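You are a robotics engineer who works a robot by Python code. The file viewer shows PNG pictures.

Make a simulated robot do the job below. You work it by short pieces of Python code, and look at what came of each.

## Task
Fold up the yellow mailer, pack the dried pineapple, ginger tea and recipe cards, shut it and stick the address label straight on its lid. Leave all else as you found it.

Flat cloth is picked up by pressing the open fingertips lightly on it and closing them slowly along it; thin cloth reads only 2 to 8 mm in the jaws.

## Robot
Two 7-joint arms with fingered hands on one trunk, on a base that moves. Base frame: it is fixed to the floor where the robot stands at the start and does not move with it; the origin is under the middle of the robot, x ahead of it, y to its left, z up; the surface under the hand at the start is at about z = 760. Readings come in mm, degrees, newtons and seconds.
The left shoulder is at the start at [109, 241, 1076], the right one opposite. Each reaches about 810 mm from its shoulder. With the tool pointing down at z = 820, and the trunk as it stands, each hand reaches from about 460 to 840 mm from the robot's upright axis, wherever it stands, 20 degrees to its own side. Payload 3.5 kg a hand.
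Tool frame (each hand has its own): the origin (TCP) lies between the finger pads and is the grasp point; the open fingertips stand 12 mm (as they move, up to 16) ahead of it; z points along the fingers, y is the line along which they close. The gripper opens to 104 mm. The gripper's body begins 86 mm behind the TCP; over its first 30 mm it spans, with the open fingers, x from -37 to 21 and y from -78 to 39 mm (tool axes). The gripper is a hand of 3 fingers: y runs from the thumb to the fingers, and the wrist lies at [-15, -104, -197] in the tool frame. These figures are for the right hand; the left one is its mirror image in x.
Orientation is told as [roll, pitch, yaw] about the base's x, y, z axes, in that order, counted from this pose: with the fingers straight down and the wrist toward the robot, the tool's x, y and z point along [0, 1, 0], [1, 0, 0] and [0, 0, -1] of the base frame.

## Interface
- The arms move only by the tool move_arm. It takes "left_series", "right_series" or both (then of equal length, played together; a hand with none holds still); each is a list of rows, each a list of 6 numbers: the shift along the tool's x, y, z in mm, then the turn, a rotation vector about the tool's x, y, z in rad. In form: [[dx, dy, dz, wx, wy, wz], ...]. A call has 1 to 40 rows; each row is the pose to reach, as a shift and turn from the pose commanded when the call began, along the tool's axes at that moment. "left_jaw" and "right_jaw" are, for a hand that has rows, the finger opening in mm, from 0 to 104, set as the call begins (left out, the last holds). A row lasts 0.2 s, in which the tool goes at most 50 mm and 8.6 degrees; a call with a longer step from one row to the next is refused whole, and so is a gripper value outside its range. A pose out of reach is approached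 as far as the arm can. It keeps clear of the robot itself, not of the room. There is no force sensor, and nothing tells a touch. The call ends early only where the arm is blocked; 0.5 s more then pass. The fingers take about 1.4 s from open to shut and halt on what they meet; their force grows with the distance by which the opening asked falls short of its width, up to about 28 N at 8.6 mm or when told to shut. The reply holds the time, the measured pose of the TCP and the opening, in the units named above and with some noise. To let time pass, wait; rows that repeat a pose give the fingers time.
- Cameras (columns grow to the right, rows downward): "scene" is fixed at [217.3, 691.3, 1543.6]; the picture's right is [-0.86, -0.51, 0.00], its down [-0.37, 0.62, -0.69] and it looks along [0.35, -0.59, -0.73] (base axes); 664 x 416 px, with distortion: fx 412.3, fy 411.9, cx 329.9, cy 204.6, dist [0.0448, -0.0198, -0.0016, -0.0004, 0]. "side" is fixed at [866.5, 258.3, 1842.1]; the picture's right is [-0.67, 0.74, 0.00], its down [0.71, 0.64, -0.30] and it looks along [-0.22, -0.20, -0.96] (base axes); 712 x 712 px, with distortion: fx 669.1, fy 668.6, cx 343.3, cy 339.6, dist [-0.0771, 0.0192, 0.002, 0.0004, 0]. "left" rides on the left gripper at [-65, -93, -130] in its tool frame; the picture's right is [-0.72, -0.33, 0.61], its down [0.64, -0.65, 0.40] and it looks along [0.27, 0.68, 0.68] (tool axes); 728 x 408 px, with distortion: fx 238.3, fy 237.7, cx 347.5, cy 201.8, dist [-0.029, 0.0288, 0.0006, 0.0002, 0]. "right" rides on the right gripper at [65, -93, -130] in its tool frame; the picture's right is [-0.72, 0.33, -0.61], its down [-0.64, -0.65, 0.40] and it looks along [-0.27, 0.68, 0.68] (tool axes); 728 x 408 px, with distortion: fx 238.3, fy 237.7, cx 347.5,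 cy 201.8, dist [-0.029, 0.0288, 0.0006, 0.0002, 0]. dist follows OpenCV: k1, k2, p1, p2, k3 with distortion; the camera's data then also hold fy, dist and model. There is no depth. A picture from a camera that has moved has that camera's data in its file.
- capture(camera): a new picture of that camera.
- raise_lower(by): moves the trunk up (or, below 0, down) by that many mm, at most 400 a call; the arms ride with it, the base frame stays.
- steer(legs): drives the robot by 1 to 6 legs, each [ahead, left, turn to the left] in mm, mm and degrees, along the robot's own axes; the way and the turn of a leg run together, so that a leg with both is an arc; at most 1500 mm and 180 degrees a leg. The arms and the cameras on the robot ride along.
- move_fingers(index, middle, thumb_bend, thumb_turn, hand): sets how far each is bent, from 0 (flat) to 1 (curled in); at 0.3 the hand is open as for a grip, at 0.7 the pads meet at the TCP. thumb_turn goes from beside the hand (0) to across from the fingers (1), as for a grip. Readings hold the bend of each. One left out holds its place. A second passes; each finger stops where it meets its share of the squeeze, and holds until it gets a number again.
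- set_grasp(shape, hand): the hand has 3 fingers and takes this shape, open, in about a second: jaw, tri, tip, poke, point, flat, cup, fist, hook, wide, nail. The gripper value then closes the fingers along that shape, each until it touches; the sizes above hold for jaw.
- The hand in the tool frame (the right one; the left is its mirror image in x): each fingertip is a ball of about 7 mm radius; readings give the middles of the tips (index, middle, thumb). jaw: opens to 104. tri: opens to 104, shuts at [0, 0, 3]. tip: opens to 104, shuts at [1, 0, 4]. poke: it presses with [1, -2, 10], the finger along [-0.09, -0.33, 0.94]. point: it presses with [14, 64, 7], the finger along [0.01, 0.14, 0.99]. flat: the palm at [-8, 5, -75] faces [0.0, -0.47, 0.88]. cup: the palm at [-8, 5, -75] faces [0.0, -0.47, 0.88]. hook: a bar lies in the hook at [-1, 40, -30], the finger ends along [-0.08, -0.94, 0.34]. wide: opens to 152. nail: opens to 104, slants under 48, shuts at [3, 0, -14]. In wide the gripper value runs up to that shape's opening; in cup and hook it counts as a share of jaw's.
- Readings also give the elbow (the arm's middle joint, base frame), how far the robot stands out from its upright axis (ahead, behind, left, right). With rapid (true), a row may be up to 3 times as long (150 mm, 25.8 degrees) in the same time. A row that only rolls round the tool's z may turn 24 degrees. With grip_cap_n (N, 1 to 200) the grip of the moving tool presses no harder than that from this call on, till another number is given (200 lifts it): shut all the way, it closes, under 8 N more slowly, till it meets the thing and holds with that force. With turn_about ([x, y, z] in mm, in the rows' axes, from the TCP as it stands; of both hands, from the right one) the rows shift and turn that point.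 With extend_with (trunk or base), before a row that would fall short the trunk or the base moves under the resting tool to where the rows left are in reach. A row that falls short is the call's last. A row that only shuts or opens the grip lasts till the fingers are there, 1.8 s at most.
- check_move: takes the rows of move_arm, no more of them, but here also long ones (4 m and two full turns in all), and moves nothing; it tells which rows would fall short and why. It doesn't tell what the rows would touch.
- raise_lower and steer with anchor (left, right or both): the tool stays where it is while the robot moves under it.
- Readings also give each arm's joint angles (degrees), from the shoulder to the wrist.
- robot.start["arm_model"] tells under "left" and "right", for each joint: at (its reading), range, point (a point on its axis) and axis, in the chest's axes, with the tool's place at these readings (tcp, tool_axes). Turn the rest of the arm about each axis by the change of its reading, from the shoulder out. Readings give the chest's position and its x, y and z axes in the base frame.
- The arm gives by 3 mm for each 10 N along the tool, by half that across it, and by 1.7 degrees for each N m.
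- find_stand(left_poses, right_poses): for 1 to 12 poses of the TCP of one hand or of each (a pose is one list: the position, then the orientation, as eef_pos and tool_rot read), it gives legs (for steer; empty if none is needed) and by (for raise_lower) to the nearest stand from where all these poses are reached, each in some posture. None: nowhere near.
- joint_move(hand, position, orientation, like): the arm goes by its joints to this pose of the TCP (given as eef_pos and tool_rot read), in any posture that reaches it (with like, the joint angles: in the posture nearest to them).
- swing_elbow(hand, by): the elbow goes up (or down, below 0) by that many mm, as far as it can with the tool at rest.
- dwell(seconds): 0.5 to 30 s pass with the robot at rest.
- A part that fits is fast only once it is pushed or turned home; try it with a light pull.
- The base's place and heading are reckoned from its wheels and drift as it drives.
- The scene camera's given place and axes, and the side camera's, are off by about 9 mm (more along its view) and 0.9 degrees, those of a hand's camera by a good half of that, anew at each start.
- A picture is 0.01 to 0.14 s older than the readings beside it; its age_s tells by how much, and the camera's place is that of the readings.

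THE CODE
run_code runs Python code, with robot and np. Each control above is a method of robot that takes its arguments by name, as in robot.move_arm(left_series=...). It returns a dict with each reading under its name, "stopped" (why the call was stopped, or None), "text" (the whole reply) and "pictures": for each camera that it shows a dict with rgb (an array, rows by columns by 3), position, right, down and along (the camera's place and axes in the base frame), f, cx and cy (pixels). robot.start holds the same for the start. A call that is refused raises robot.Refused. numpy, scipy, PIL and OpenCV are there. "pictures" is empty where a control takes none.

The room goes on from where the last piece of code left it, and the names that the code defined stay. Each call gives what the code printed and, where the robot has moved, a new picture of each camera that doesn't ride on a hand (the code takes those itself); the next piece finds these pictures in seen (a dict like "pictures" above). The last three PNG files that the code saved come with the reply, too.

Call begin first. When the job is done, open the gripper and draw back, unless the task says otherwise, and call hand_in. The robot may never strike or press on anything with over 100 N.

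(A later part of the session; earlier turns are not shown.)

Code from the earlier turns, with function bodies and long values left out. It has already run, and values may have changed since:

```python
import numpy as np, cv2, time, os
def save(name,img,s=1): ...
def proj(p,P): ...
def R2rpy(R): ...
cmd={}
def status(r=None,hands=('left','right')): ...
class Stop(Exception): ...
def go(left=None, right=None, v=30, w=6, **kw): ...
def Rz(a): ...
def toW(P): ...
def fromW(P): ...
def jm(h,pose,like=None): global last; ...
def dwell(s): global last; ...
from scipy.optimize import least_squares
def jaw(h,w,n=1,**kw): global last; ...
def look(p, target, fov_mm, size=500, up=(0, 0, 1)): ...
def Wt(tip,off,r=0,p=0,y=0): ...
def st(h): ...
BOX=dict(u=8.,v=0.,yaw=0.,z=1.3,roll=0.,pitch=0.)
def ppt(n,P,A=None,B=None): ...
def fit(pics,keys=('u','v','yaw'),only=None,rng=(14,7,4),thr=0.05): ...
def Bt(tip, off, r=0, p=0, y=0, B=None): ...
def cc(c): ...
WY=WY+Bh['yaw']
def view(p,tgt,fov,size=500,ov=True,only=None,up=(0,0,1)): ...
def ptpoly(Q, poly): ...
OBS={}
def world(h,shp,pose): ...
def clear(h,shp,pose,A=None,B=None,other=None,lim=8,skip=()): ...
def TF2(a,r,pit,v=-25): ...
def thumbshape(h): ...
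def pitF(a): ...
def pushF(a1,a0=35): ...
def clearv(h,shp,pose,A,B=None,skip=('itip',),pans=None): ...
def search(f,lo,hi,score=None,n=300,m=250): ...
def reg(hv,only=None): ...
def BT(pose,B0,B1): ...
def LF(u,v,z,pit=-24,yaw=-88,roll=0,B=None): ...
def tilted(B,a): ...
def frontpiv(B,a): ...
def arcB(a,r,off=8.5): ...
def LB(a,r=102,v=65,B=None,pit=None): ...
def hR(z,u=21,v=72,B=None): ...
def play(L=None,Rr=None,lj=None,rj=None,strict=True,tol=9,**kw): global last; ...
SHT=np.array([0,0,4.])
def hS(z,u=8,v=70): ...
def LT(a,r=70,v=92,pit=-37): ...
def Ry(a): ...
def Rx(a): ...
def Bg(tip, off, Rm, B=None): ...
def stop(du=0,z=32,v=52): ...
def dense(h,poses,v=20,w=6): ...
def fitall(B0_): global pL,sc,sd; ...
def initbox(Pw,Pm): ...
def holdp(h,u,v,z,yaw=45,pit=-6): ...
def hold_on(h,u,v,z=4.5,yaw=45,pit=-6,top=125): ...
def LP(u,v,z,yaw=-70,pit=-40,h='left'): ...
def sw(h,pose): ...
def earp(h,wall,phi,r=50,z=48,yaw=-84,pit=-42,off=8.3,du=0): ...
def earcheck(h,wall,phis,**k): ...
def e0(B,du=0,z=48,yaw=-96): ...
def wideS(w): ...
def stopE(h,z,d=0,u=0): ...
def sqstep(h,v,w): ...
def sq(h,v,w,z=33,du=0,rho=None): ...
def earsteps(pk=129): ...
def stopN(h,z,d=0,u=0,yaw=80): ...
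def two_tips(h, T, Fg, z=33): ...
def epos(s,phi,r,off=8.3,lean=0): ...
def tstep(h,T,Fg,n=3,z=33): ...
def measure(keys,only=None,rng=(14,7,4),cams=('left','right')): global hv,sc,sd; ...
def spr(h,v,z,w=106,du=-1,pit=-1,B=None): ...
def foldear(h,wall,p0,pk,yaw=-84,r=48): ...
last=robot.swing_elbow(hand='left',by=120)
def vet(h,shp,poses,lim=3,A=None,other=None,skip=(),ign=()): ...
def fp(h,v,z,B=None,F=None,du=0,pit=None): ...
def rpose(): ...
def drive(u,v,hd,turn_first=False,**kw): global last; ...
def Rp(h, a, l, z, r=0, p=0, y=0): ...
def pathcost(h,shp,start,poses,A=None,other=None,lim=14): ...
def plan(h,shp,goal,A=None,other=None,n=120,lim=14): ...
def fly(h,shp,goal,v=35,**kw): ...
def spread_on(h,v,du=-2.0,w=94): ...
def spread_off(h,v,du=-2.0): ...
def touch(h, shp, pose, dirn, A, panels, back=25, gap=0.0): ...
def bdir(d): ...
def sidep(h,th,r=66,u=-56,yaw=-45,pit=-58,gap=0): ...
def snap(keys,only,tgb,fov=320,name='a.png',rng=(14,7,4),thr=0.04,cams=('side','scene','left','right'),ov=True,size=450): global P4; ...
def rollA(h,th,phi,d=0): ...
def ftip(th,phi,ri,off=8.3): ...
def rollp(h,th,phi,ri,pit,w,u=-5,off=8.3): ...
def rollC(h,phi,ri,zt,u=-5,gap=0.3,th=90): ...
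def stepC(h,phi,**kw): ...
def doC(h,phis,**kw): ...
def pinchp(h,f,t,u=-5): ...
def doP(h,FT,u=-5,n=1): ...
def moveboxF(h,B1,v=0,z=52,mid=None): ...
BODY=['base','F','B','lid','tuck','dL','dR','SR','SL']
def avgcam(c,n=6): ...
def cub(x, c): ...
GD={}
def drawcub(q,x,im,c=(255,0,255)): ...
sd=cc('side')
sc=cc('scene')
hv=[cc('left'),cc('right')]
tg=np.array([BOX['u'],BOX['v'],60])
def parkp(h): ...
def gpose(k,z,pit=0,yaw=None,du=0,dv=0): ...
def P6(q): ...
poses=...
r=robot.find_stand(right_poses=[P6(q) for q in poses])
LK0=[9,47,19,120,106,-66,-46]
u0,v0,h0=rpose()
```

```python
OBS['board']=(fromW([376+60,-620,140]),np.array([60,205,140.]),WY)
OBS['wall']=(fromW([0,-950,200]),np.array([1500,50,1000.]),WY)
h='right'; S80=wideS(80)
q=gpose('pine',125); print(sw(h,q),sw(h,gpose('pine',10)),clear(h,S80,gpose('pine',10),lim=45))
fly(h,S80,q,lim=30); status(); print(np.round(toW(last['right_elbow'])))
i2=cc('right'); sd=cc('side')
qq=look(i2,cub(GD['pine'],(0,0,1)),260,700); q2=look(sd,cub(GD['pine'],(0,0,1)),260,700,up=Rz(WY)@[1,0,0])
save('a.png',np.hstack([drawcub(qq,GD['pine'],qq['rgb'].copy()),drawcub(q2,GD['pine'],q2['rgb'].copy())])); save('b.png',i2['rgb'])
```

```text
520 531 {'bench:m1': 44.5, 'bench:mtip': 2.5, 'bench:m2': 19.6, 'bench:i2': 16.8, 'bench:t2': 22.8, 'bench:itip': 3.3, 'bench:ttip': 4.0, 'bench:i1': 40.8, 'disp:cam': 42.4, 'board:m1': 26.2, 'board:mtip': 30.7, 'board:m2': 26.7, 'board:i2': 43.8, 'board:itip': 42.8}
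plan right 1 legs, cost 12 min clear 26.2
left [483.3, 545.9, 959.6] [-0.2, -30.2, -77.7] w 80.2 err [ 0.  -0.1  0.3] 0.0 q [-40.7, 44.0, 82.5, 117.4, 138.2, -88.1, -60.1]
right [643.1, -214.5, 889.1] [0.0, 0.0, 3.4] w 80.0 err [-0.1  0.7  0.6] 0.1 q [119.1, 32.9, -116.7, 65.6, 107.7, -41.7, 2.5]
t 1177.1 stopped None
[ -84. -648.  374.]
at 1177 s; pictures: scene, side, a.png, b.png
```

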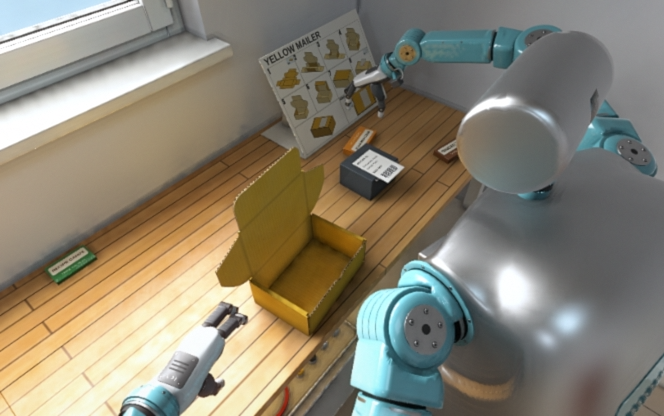

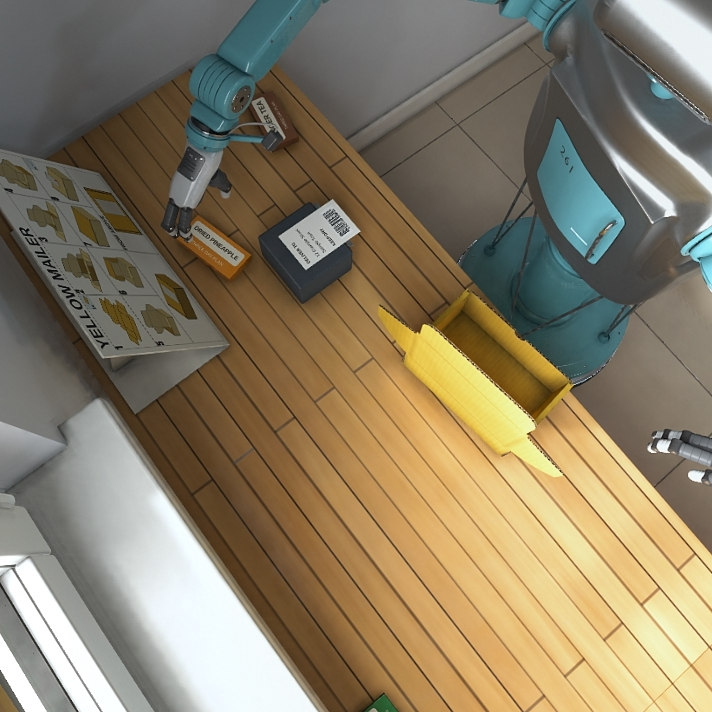

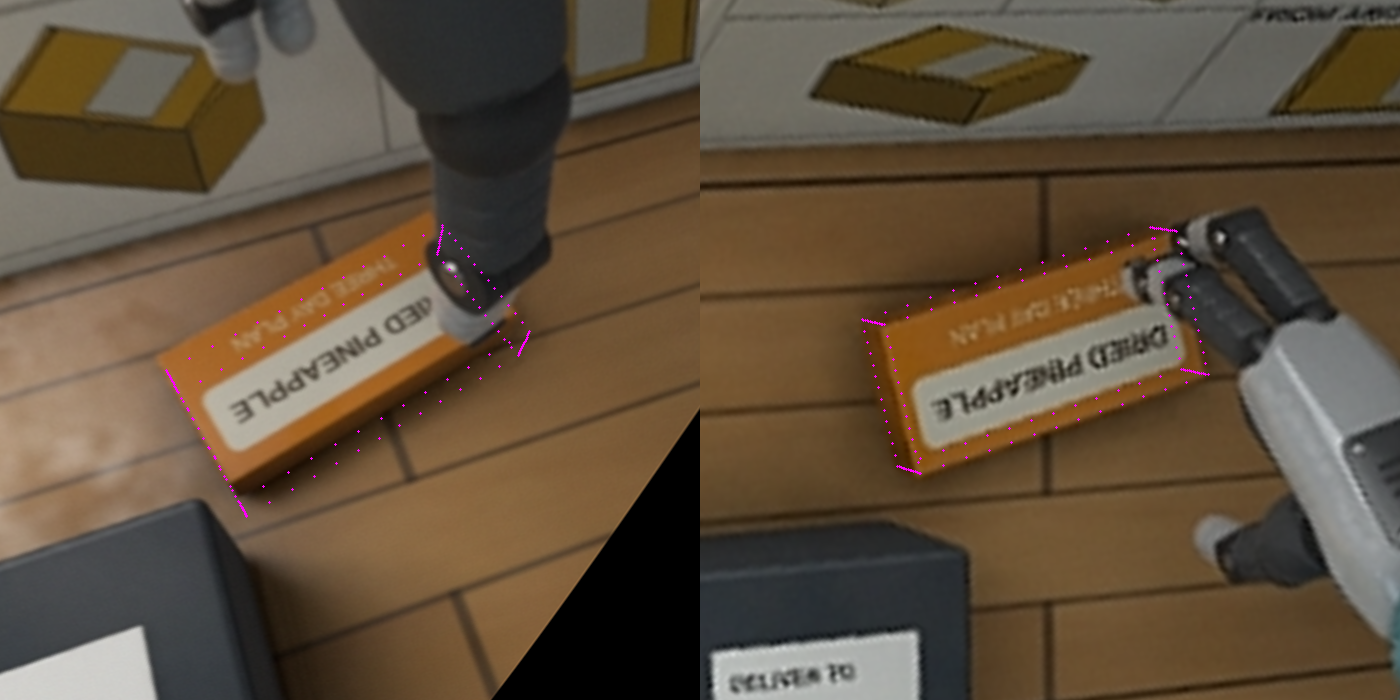

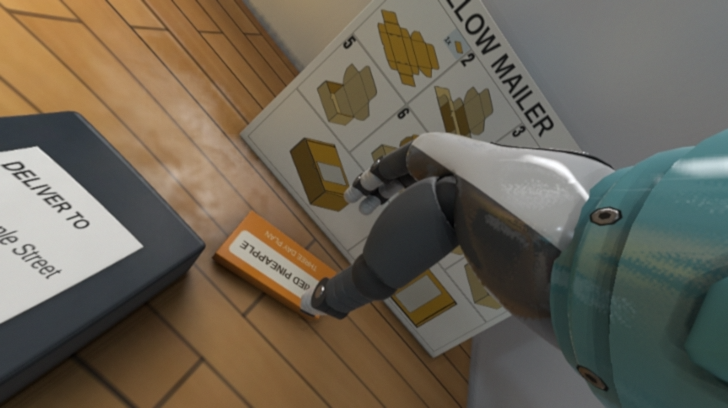

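```python
def refit(k,q,pts,lines=(),free=(0,1,2)):
    x0=GD[k].copy()
    def f(y):
        x=x0.copy(); x[list(free)]=y; r=[proj(q,[cub(x,c)])[0]-px for c,px in pts]
        for c1,c2,px in lines:
            a,b=proj(q,[cub(x,c1),cub(x,c2)]); t=(b-a)/np.linalg.norm(b-a); d=np.array(px)-a; r.append([t[0]*d[1]-t[1]*d[0]])
        return np.concatenate(r)
    s=least_squares(f,x0[list(free)]); x0[list(free)]=s.x; print(k,np.round(x0,1),'res',np.round(s.fun,1)); return x0
x=refit('pine',qq,[((1,1,1),(158,359)),((-1,1,1),(230,478)),((-1,1,0),(238,495))],[((1,1,1),(1,-1,1),(430,211)),((-1,1,0),(-1,-1,0),(400,408)),((-1,1,1),(-1,-1,1),(440,356))],free=(0,1,2,4,5))
print('shift',np.round(x[:3]-GD['pine'][:3],1))
save('a.png',drawcub(qq,x,qq['rgb'].copy()))
```

```text
pine [ 289.1 -557.9   14.8  123.5   54.1   25.3] res [ 1.1 -2.7 -0.9  1.2  1.4  3.8 -2.   4.3  0.6]
shift [5.9 1.  0.6]
at 1177 s; pictures: a.png
```

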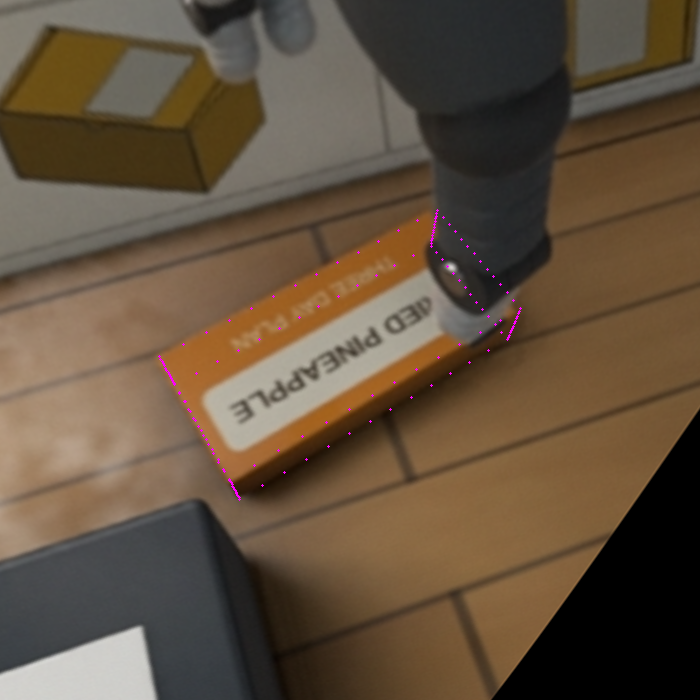

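```python
GD['pine']=x; OBS['board']=(fromW([382+60,-620,140]),np.array([60,205,140.]),WY); OBS['disp']=(OBS['disp'][0]+fromW([6,2,0])-fromW([0,0,0]),)+OBS['disp'][1:]
path=[gpose('pine',60),gpose('pine',12)]
if vet(h,S80,path,lim=20,ign=('bench',)):
    go(right=path[0],v=20); go(right=path[1],v=8); st(h)
    i2=cc('right'); b0=drawcub(*(lambda q:(q,GD['pine'],q['rgb'].copy()))(look(i2,cub(GD['pine'],(0,0,1)),220,600)))
    jaw(h,0,grip_cap_n=15); dwell(0.6); st(h)
    go(right=gpose('pine',45),v=8); st(h)
    i2=cc('right'); xx=GD['pine'].copy()
    save('a.png',np.hstack([b0,look(i2,cmd[h][0],220,600)['rgb']]))
```

```text
right 7 rows {} OK
right tips [[333.2, -540.9, 10.9], [337.6, -556.1, 11.1], [243.2, -570.8, 12.5]] err [ 0.3 -0.3 -0.3] 0.2 loc [[5.5, 46.8, 4.3], [-10.3, 47.2, 4.1], [-0.2, -47.8, 2.7]] w 80.0
right tips [[319.4, -543.7, 11.5], [323.8, -561.5, 11.0], [256.0, -567.1, 12.0]] err [ 0.1 -0.4 -0.5] 0.2 loc [[6.3, 33.0, 3.5], [-12.0, 32.7, 3.9], [0.0, -34.3, 3.1]] w 51.1
right tips [[320.0, -543.5, 44.4], [324.4, -561.3, 43.9], [256.6, -566.9, 44.9]] err [ 0.7 -0.2 -0.6] 0.3 loc [[6.3, 33.0, 3.5], [-12.0, 32.7, 3.9], [0.0, -34.3, 3.1]] w 51.0
at 1184 s; pictures: scene, side, a.png
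```

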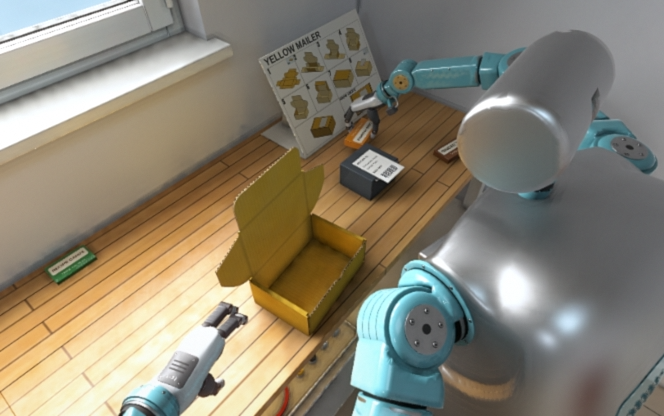

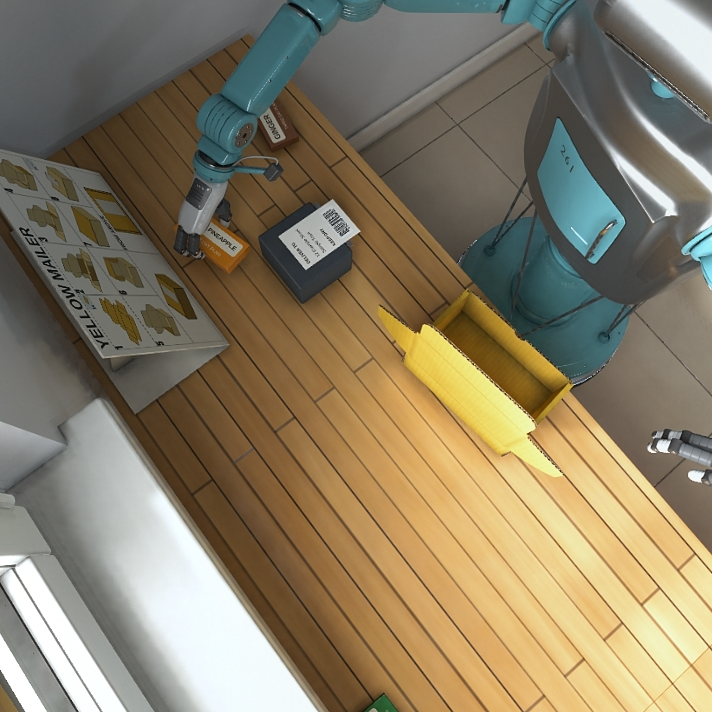

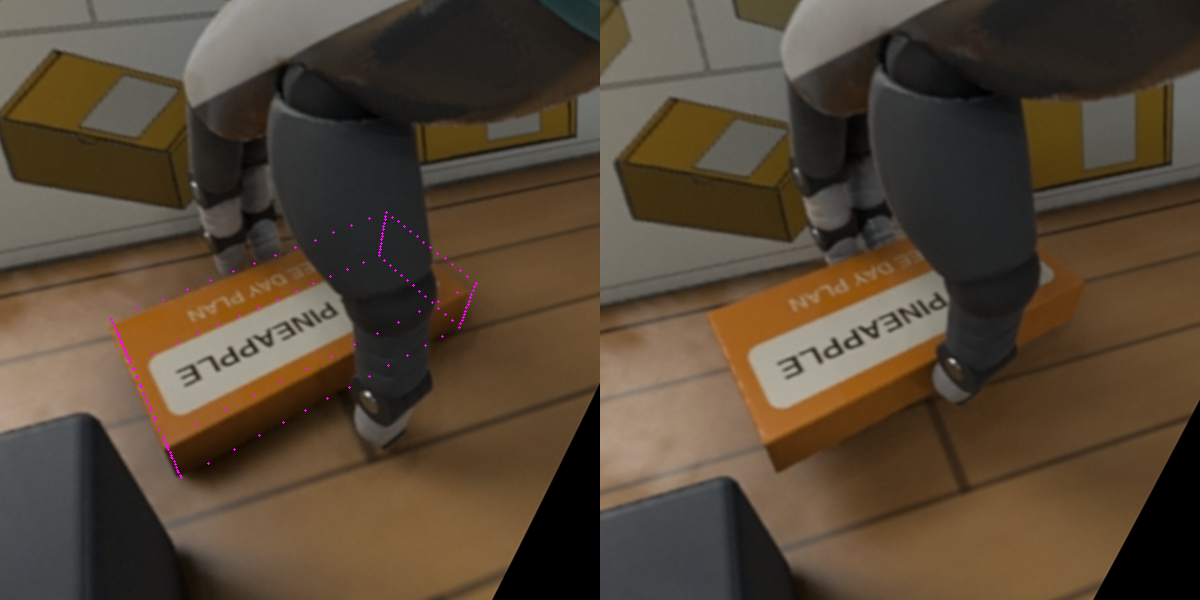

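```python
S55=wideS(54)
def Gp(u,v,z,yaw): return Wt((u,v,z),(0,0,3.5),0,0,yaw)
def inb(u,v,z,yaw=0): return Bt((u,v,z),(0,0,3.5),0,0,yaw)
path=[gpose('pine',150),Gp(140,-480,150,12),Gp(70,-300,150,8),inb(-28,0,150)]
print([sw(h,q) for q in dense(h,path)])
if vet(h,S55,path,lim=30,ign=('bench',)):
    go(right=path,v=22); status()
    sd=cc('side'); sc=cc('scene'); hv=[cc('left'),cc('right')]
    reg(hv,only=BODY); sd=cc('side'); sc=cc('scene')
    fit([sd,sc]+hv,keys=('u','v','yaw','F','B','lid'),only=BODY,rng=(8,4))
    tg=np.array([BOX['u'],BOX['v'],70])
    save('b.png',np.hstack([view(hv[0],tg,380,600),view(hv[1],tg,380,600),view(sc,tg,380,600)]))
```

```text
[528, 527, 526, 526, 526, 527, 508, 489, 471, 453, 434, 416, 398, 379, 361, 352, 343, 335, 328, 322, 317, 314, 312, 311, 311, 317, 323, 331, 339, 349, 359, 370, 382, 394, 407]
right 35 rows {} OK
left [483.4, 545.8, 959.2] [-0.2, -30.1, -77.5] w 80.2 err [ 0.1 -0.2 -0.1] 0.2 q [-40.8, 44.0, 81.8, 117.4, 137.9, -87.9, -60.5]
right [485.6, 277.5, 913.5] [0.0, 0.1, -2.8] w 50.9 err [-0.8  0.6  0. ] 0.1 q [121.6, -15.3, -94.2, 102.6, 67.8, -83.9, 101.9]
t 1190.4 stopped None
fit {'u': 64.9, 'v': -101.4, 'yaw': 7.8} n [109] med px 0.51
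fit {'u': 67.0, 'v': -98.9, 'yaw': 8.5} n [64, 55] med px 0.48
drift [2.5 2.  0. ] yaw 0.77
fit {'u': 66.1, 'v': -98.4, 'yaw': 8.2, 'F': 87.2, 'B': 88.1, 'lid': -1.1} n [109, 127, 65, 55] med px 0.56
at 1190 s; pictures: scene, side, b.png
```

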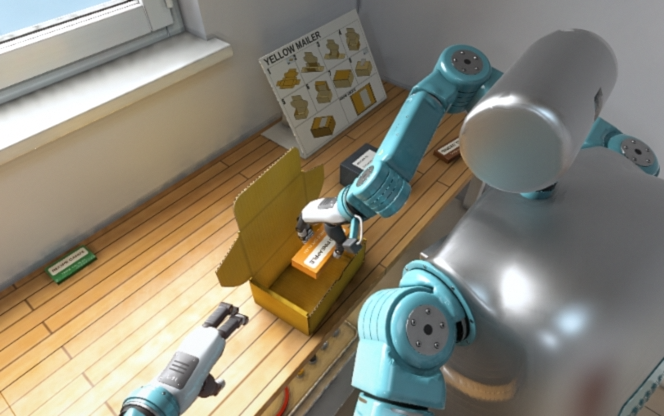

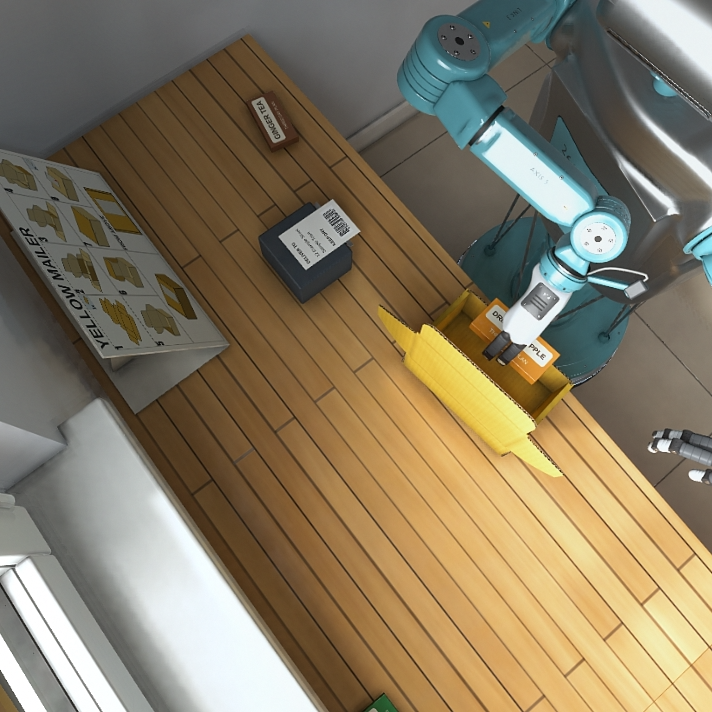

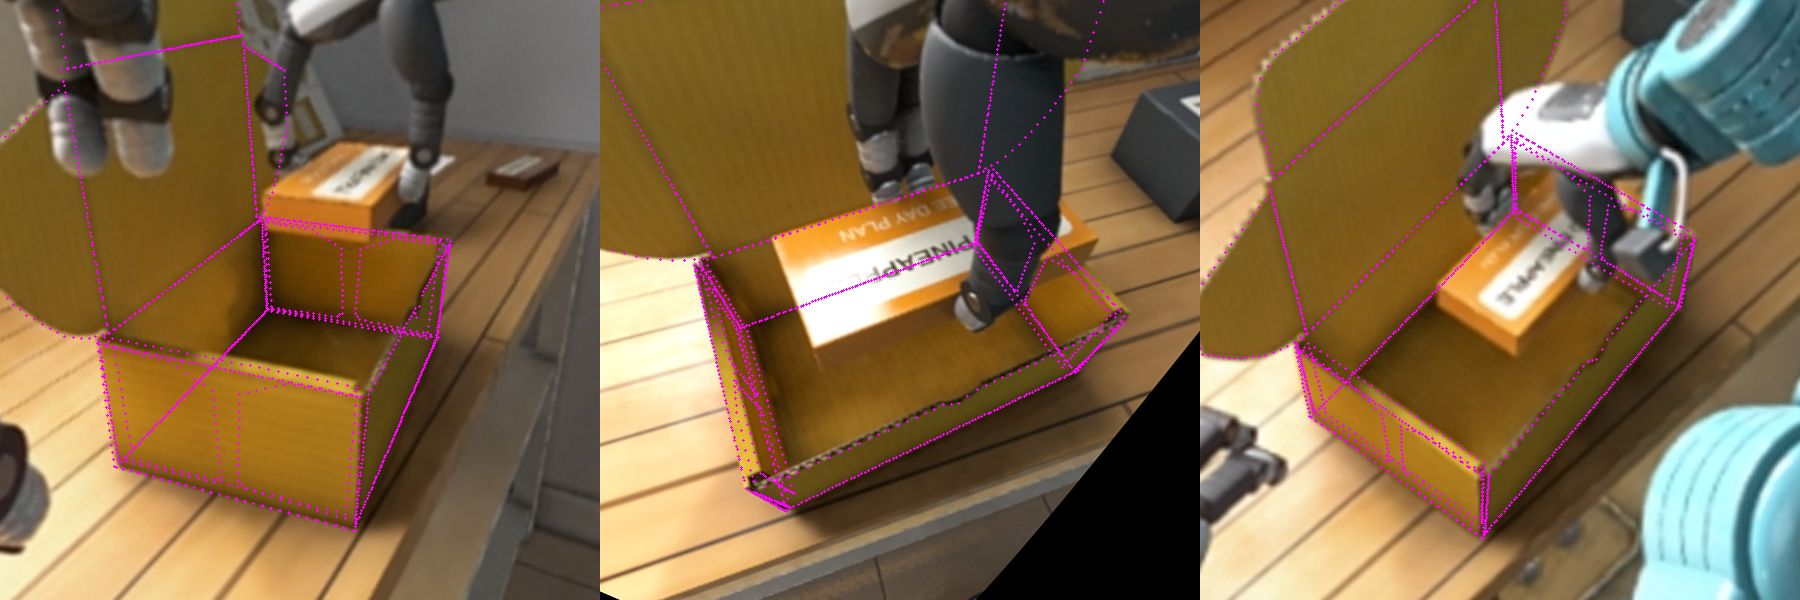

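```python
def place(h,S,u,v,z,wopen,yaw=0):
    path=[inb(u-4,v,120,yaw),inb(u,v,z+25,yaw),inb(u,v,z,yaw)]
    print(clear(h,wideS(wopen),path[-1],lim=8))
    if not vet(h,S,path,lim=8,ign=('bench','base')): raise Stop('place path')
    go(**{h:path[:2]},v=15); go(**{h:path[2]},v=5); st(h)
    jaw(h,wopen); dwell(0.8); st(h)
    go(**{h:[inb(u,v,z+25,yaw),inb(u-6,v,115,yaw),inb(-28,v,150,yaw)]},v=15)
place(h,S55,8,0,14.2,68)
snap(('u','v','yaw'),BODY,(0,0,40),rng=(8,4),name='a.png',fov=300,ov=False)
```

```text
{'base:mtip': 4.1, 'base:itip': 4.8, 'base:ttip': 5.5, 'B:m1': 0.6, 'B:mtip': 6.6, 'B:m2': 1.1, 'bench:mtip': 6.7, 'bench:itip': 7.4}
right 10 rows {'lid:m1': (5.0, 7), 'lid:m2': (5.5, 7), 'B:m1': (4.0, 9), 'B:m2': (4.5, 9)} OK
right tips [[106.9, -86.2, 15.4], [109.2, -104.4, 15.0], [41.3, -103.1, 16.3]] err [1.1 0.2 1.2] 0.2 loc [[6.3, 33.0, 3.5], [-12.0, 32.7, 3.9], [-1.3, -34.4, 2.6]] w 50.3
right tips [[113.3, -85.3, 13.1], [116.1, -103.1, 14.0], [32.2, -104.0, 14.9]] err [-0.6 -0.5  0.4] 0.1 loc [[6.7, 41.2, 4.9], [-11.4, 41.5, 4.0], [-0.4, -41.7, 3.3]] w 70.2
fit {'u': 70.6, 'v': -98.6, 'yaw': 8.3} n [119, 125, 59, 59] med px 0.54
at 1200 s; pictures: scene, side, a.png
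```

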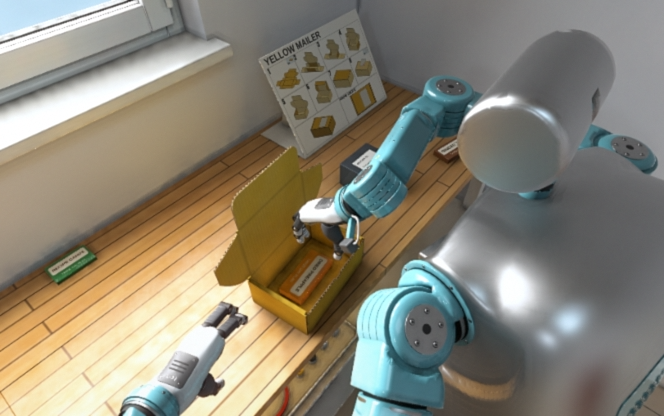

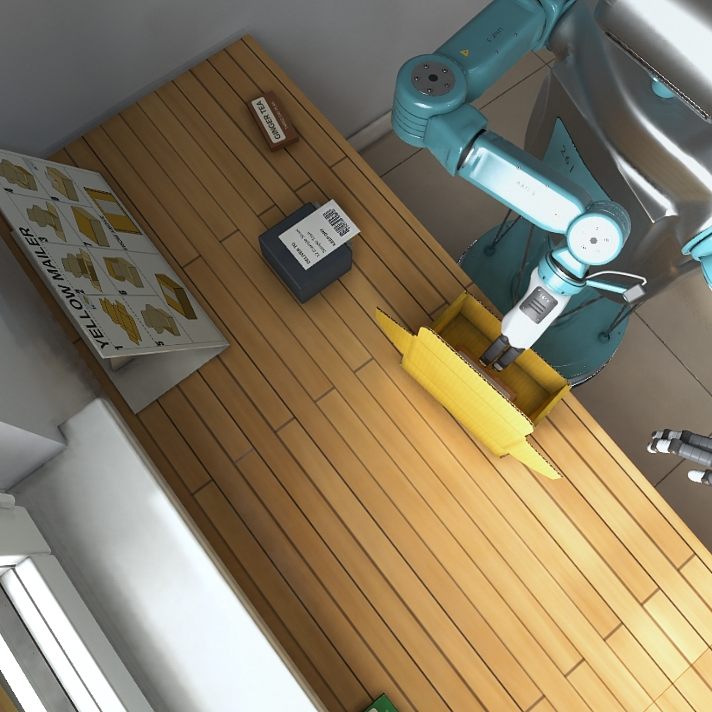

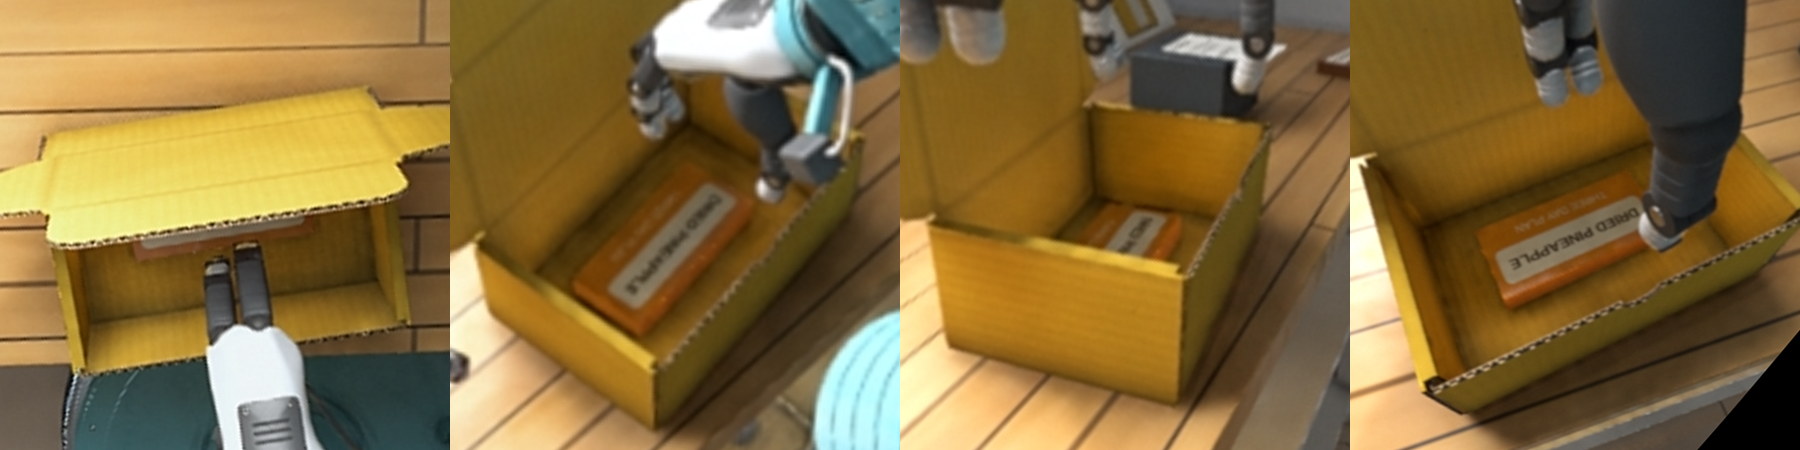

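```python
jaw(h,80)
GD['tea'][:2]+=[5,2]
path=[Gp(70,-300,150,8),Gp(90,-480,150,0),Gp(80,-610,135,-6)]
print([sw(h,q) for q in dense(h,path+[gpose('tea',110),gpose('tea',9)])])
if vet(h,S80,path,lim=30,ign=('bench',)):
    go(right=path,v=28); print('elbow',np.round(toW(last['right_elbow'])))
    go(right=gpose('tea',100),v=15); print('elbow',np.round(toW(last['right_elbow']))); status()
    i2=cc('right'); qq=look(i2,cub(GD['tea'],(0,0,1)),240,700)
    save('a.png',drawcub(qq,GD['tea'],np.clip(qq['rgb']*1.4,0,255).astype(np.uint8)))
```

```text
[399, 388, 376, 366, 356, 346, 338, 330, 323, 317, 312, 307, 303, 300, 297, 296, 296, 297, 298, 301, 304, 305, 307, 309, 313, 318, 323, 330, 334, 339, 344, 351, 358, 365, 366, 368, 370, 373, 377, 381]
right 28 rows {} OK
elbow [-267. -754.  319.]
elbow [-324. -760.  313.]
left [483.4, 545.9, 959.5] [-0.2, -30.2, -77.7] w 80.2 err [ 0.1 -0.1  0.2] 0.0 q [-40.8, 44.0, 82.2, 117.4, 138.1, -88.0, -60.3]
right [391.1, -321.9, 863.0] [0.3, 0.2, -20.9] w 79.9 err [ 0.5  0.3 -0.5] 0.4 q [97.6, 85.7, -86.2, 113.6, 69.9, -54.9, 32.3]
t 1206.6 stopped None
at 1207 s; pictures: scene, side, a.png
```

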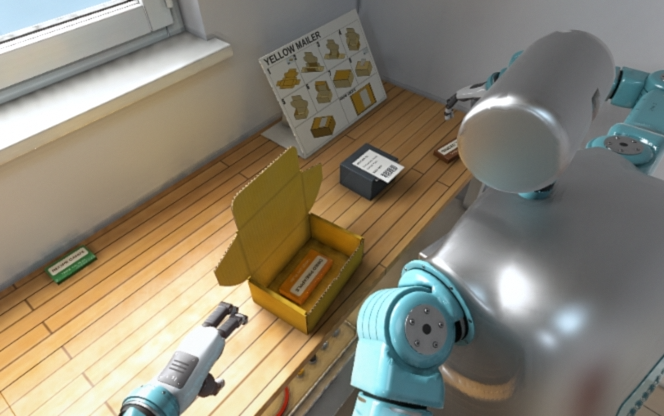

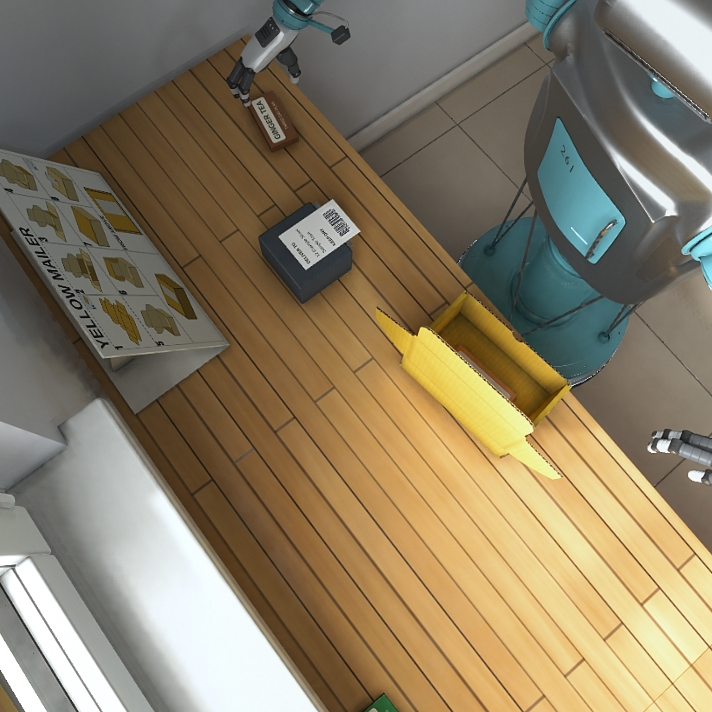

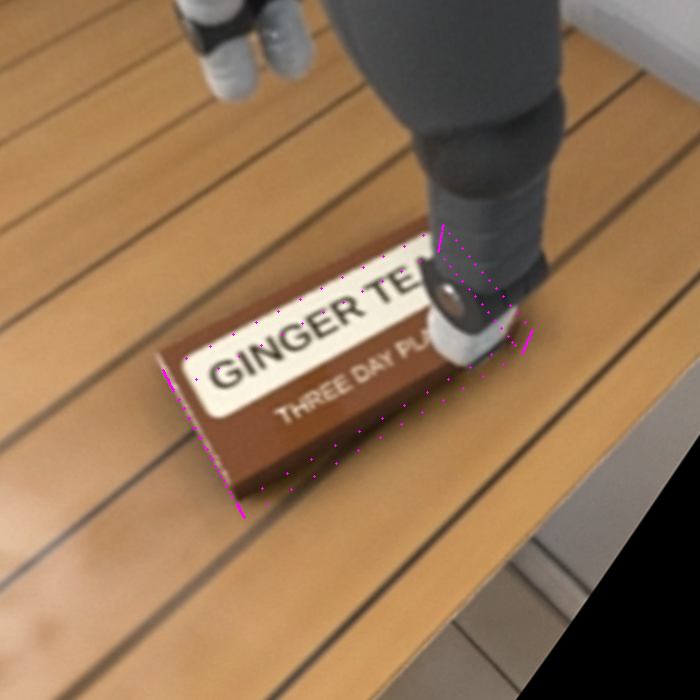

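```python
x=refit('tea',qq,[((1,1,1),(158,355)),((-1,1,1),(230,484)),((-1,1,0),(237,499))],[((1,1,1),(1,-1,1),(427,216)),((-1,1,0),(-1,-1,0),(380,420)),((-1,1,1),(-1,-1,1),(432,368))],free=(0,1,2,4,5))
GD['tea']=x
path=[gpose('tea',50),gpose('tea',10.5)]
if vet(h,S80,path,lim=20,ign=('bench',)):
    go(right=path[0],v=20); go(right=path[1],v=8); st(h)
    i2=cc('right'); b0=drawcub(*(lambda q:(q,GD['tea'],q['rgb'].copy()))(look(i2,cub(GD['tea'],(0,0,1)),220,600)))
    jaw(h,0,grip_cap_n=15); dwell(0.6); st(h)
    go(right=gpose('tea',45),v=8); st(h)
    i2=cc('right')
    save('a.png',np.hstack([b0,look(i2,cmd[h][0],220,600)['rgb']]))
```

```text
tea [  60.9 -713.8  -10.1  115.7   53.5   18. ] res [-0.4 -0.8 -0.  -0.1  0.9  1.5 -1.   1.8 -0.2]
right 5 rows {} OK
right tips [[108.1, -715.6, 8.6], [105.1, -732.3, 8.7], [13.6, -704.3, 10.0]] err [-0.2  0.6 -1. ] 0.4 loc [[5.9, 47.1, 4.3], [-11.1, 47.0, 4.1], [0.6, -48.0, 3.2]] w 79.9
right tips [[90.9, -712.5, 9.2], [88.3, -729.2, 9.2], [26.1, -706.9, 10.7]] err [-0.   0.7 -0.5] 0.5 loc [[5.7, 29.4, 4.2], [-11.1, 29.8, 4.1], [0.0, -35.4, 2.9]] w 47.4
right tips [[90.8, -714.1, 44.8], [88.3, -730.7, 44.8], [26.0, -708.4, 46.3]] err [-0.  -0.8  0.6] 0.4 loc [[5.7, 29.4, 4.2], [-11.1, 29.8, 4.1], [0.0, -35.4, 2.9]] w 47.2
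at 1213 s; pictures: scene, side, a.png
```

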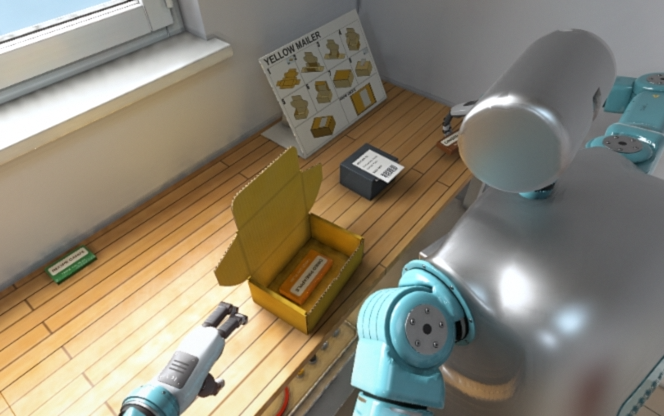

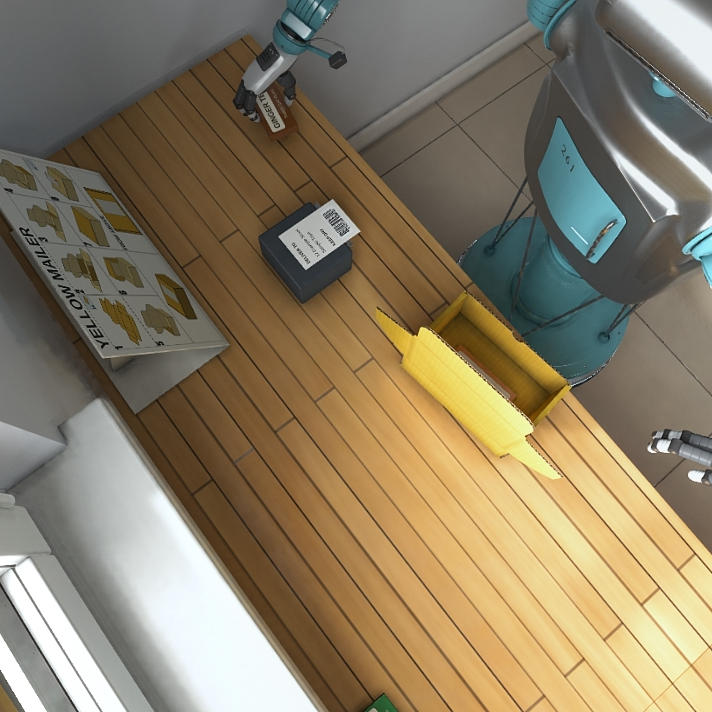

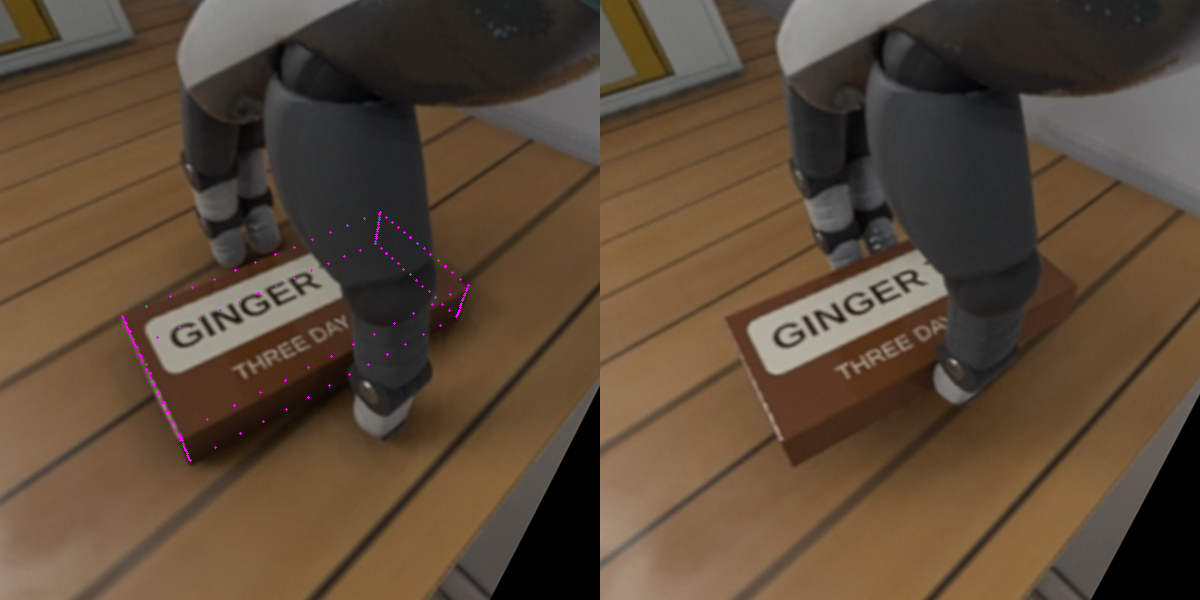

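```python
S50=wideS(50)
path=[gpose('tea',150),Gp(90,-560,150,-3),Gp(90,-450,150,3),Gp(70,-300,150,8),inb(-28,0,150)]
if vet(h,S50,path,lim=30,ign=('bench',)):
    go(right=path,v=22); st(h)
    sd=cc('side'); sc=cc('scene'); hv=[cc('left'),cc('right')]
    fit([sd,sc]+hv,keys=('u','v','yaw','F','B','lid'),only=BODY,rng=(8,4))
    def inbox_cub(u,v,dims,z0,yaw=0):
        w=Rz(BOX['yaw'])@[u,v,0]+[BOX['u'],BOX['v'],0]; x=np.array([w[0],w[1],BOX['yaw']+yaw,*dims]); return x
    def drawcubz(q,x,z0,im,c=(255,0,255)):
        q2=dict(q); q2['position']=np.array(q['position'])-[0,0,z0]; return drawcub(q2,x,im,c)
    xp=inbox_cub(7,0,(123.5,55,24),2.5); tg=ppt('base',[[5,0,20]])[0]; ims=[]
    for p in (sc,hv[0],hv[1]):
        q=look(p,tg,220,600); ims.append(drawcubz(q,xp,2.5,np.clip(q['rgb']*1.3,0,255).astype(np.uint8)))
    save('a.png',np.hstack(ims))
```

```text
right 38 rows {} OK
right tips [[71.5, -92.4, 148.3], [75.3, -108.9, 148.3], [9.2, -107.3, 149.3]] err [ 1.3  0.4 -1.2] 0.1 loc [[5.8, 28.4, 4.0], [-11.1, 29.8, 4.1], [0.0, -35.4, 2.9]] w 47.1
fit {'u': 69.2, 'v': -98.1, 'yaw': 8.5, 'F': 87.9, 'B': 87.2, 'lid': -0.2} n [107, 125, 61, 57] med px 0.56
at 1220 s; pictures: scene, side, a.png
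```

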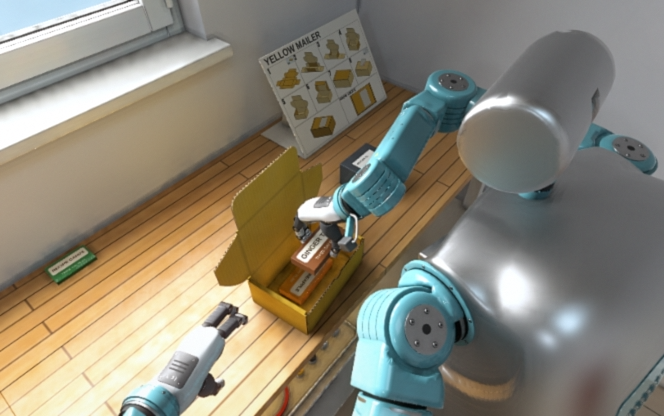

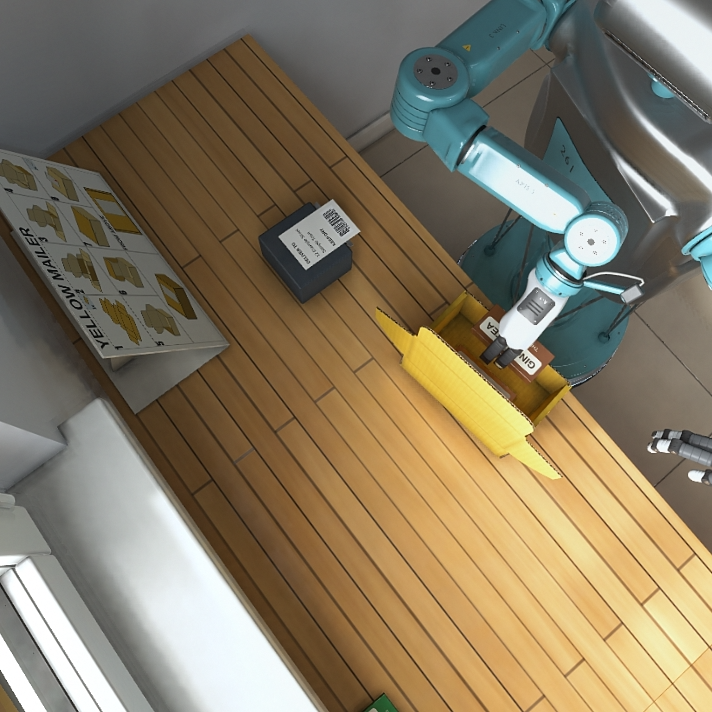

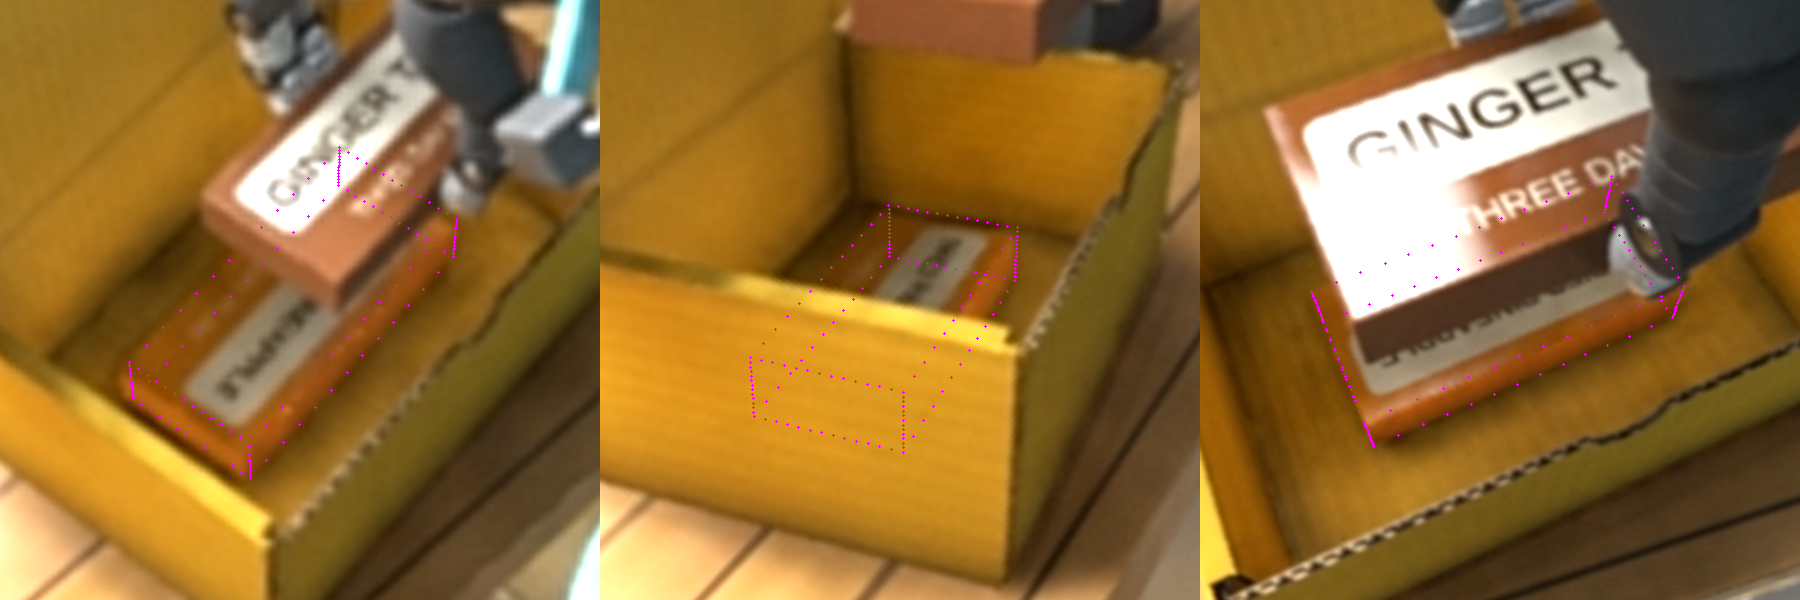

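```python
place(h,S50,6,0,35.6,63)
snap(('u','v','yaw'),BODY,(0,0,40),rng=(8,4),name='a.png',fov=300,ov=False)
q=look(P4['scene'],cub(GD['cards'],(0,0,1)),420,(900,600)); save('b.png',q['rgb'])
```

```text
{'B:m1': 5.7, 'B:m2': 6.2, 'lid:m1': 6.6, 'lid:m2': 7.1}
right 8 rows {} OK
right tips [[103.6, -85.3, 35.2], [107.4, -101.8, 35.1], [41.3, -100.2, 36.1]] err [1.1 2.1 0. ] 0.3 loc [[5.8, 28.4, 4.0], [-11.1, 29.8, 4.1], [0.0, -35.4, 2.9]] w 47.1
right tips [[112.6, -84.0, 36.0], [116.0, -99.8, 36.1], [36.2, -100.6, 35.8]] err [0.8 2.3 0.2] 0.3 loc [[5.6, 37.8, 3.4], [-10.6, 38.9, 3.3], [0.2, -40.2, 3.4]] w 63.3
fit {'u': 69.2, 'v': -97.9, 'yaw': 8.4} n [114, 127, 56, 58] med px 0.51
at 1228 s; pictures: scene, side, a.png, b.png
```

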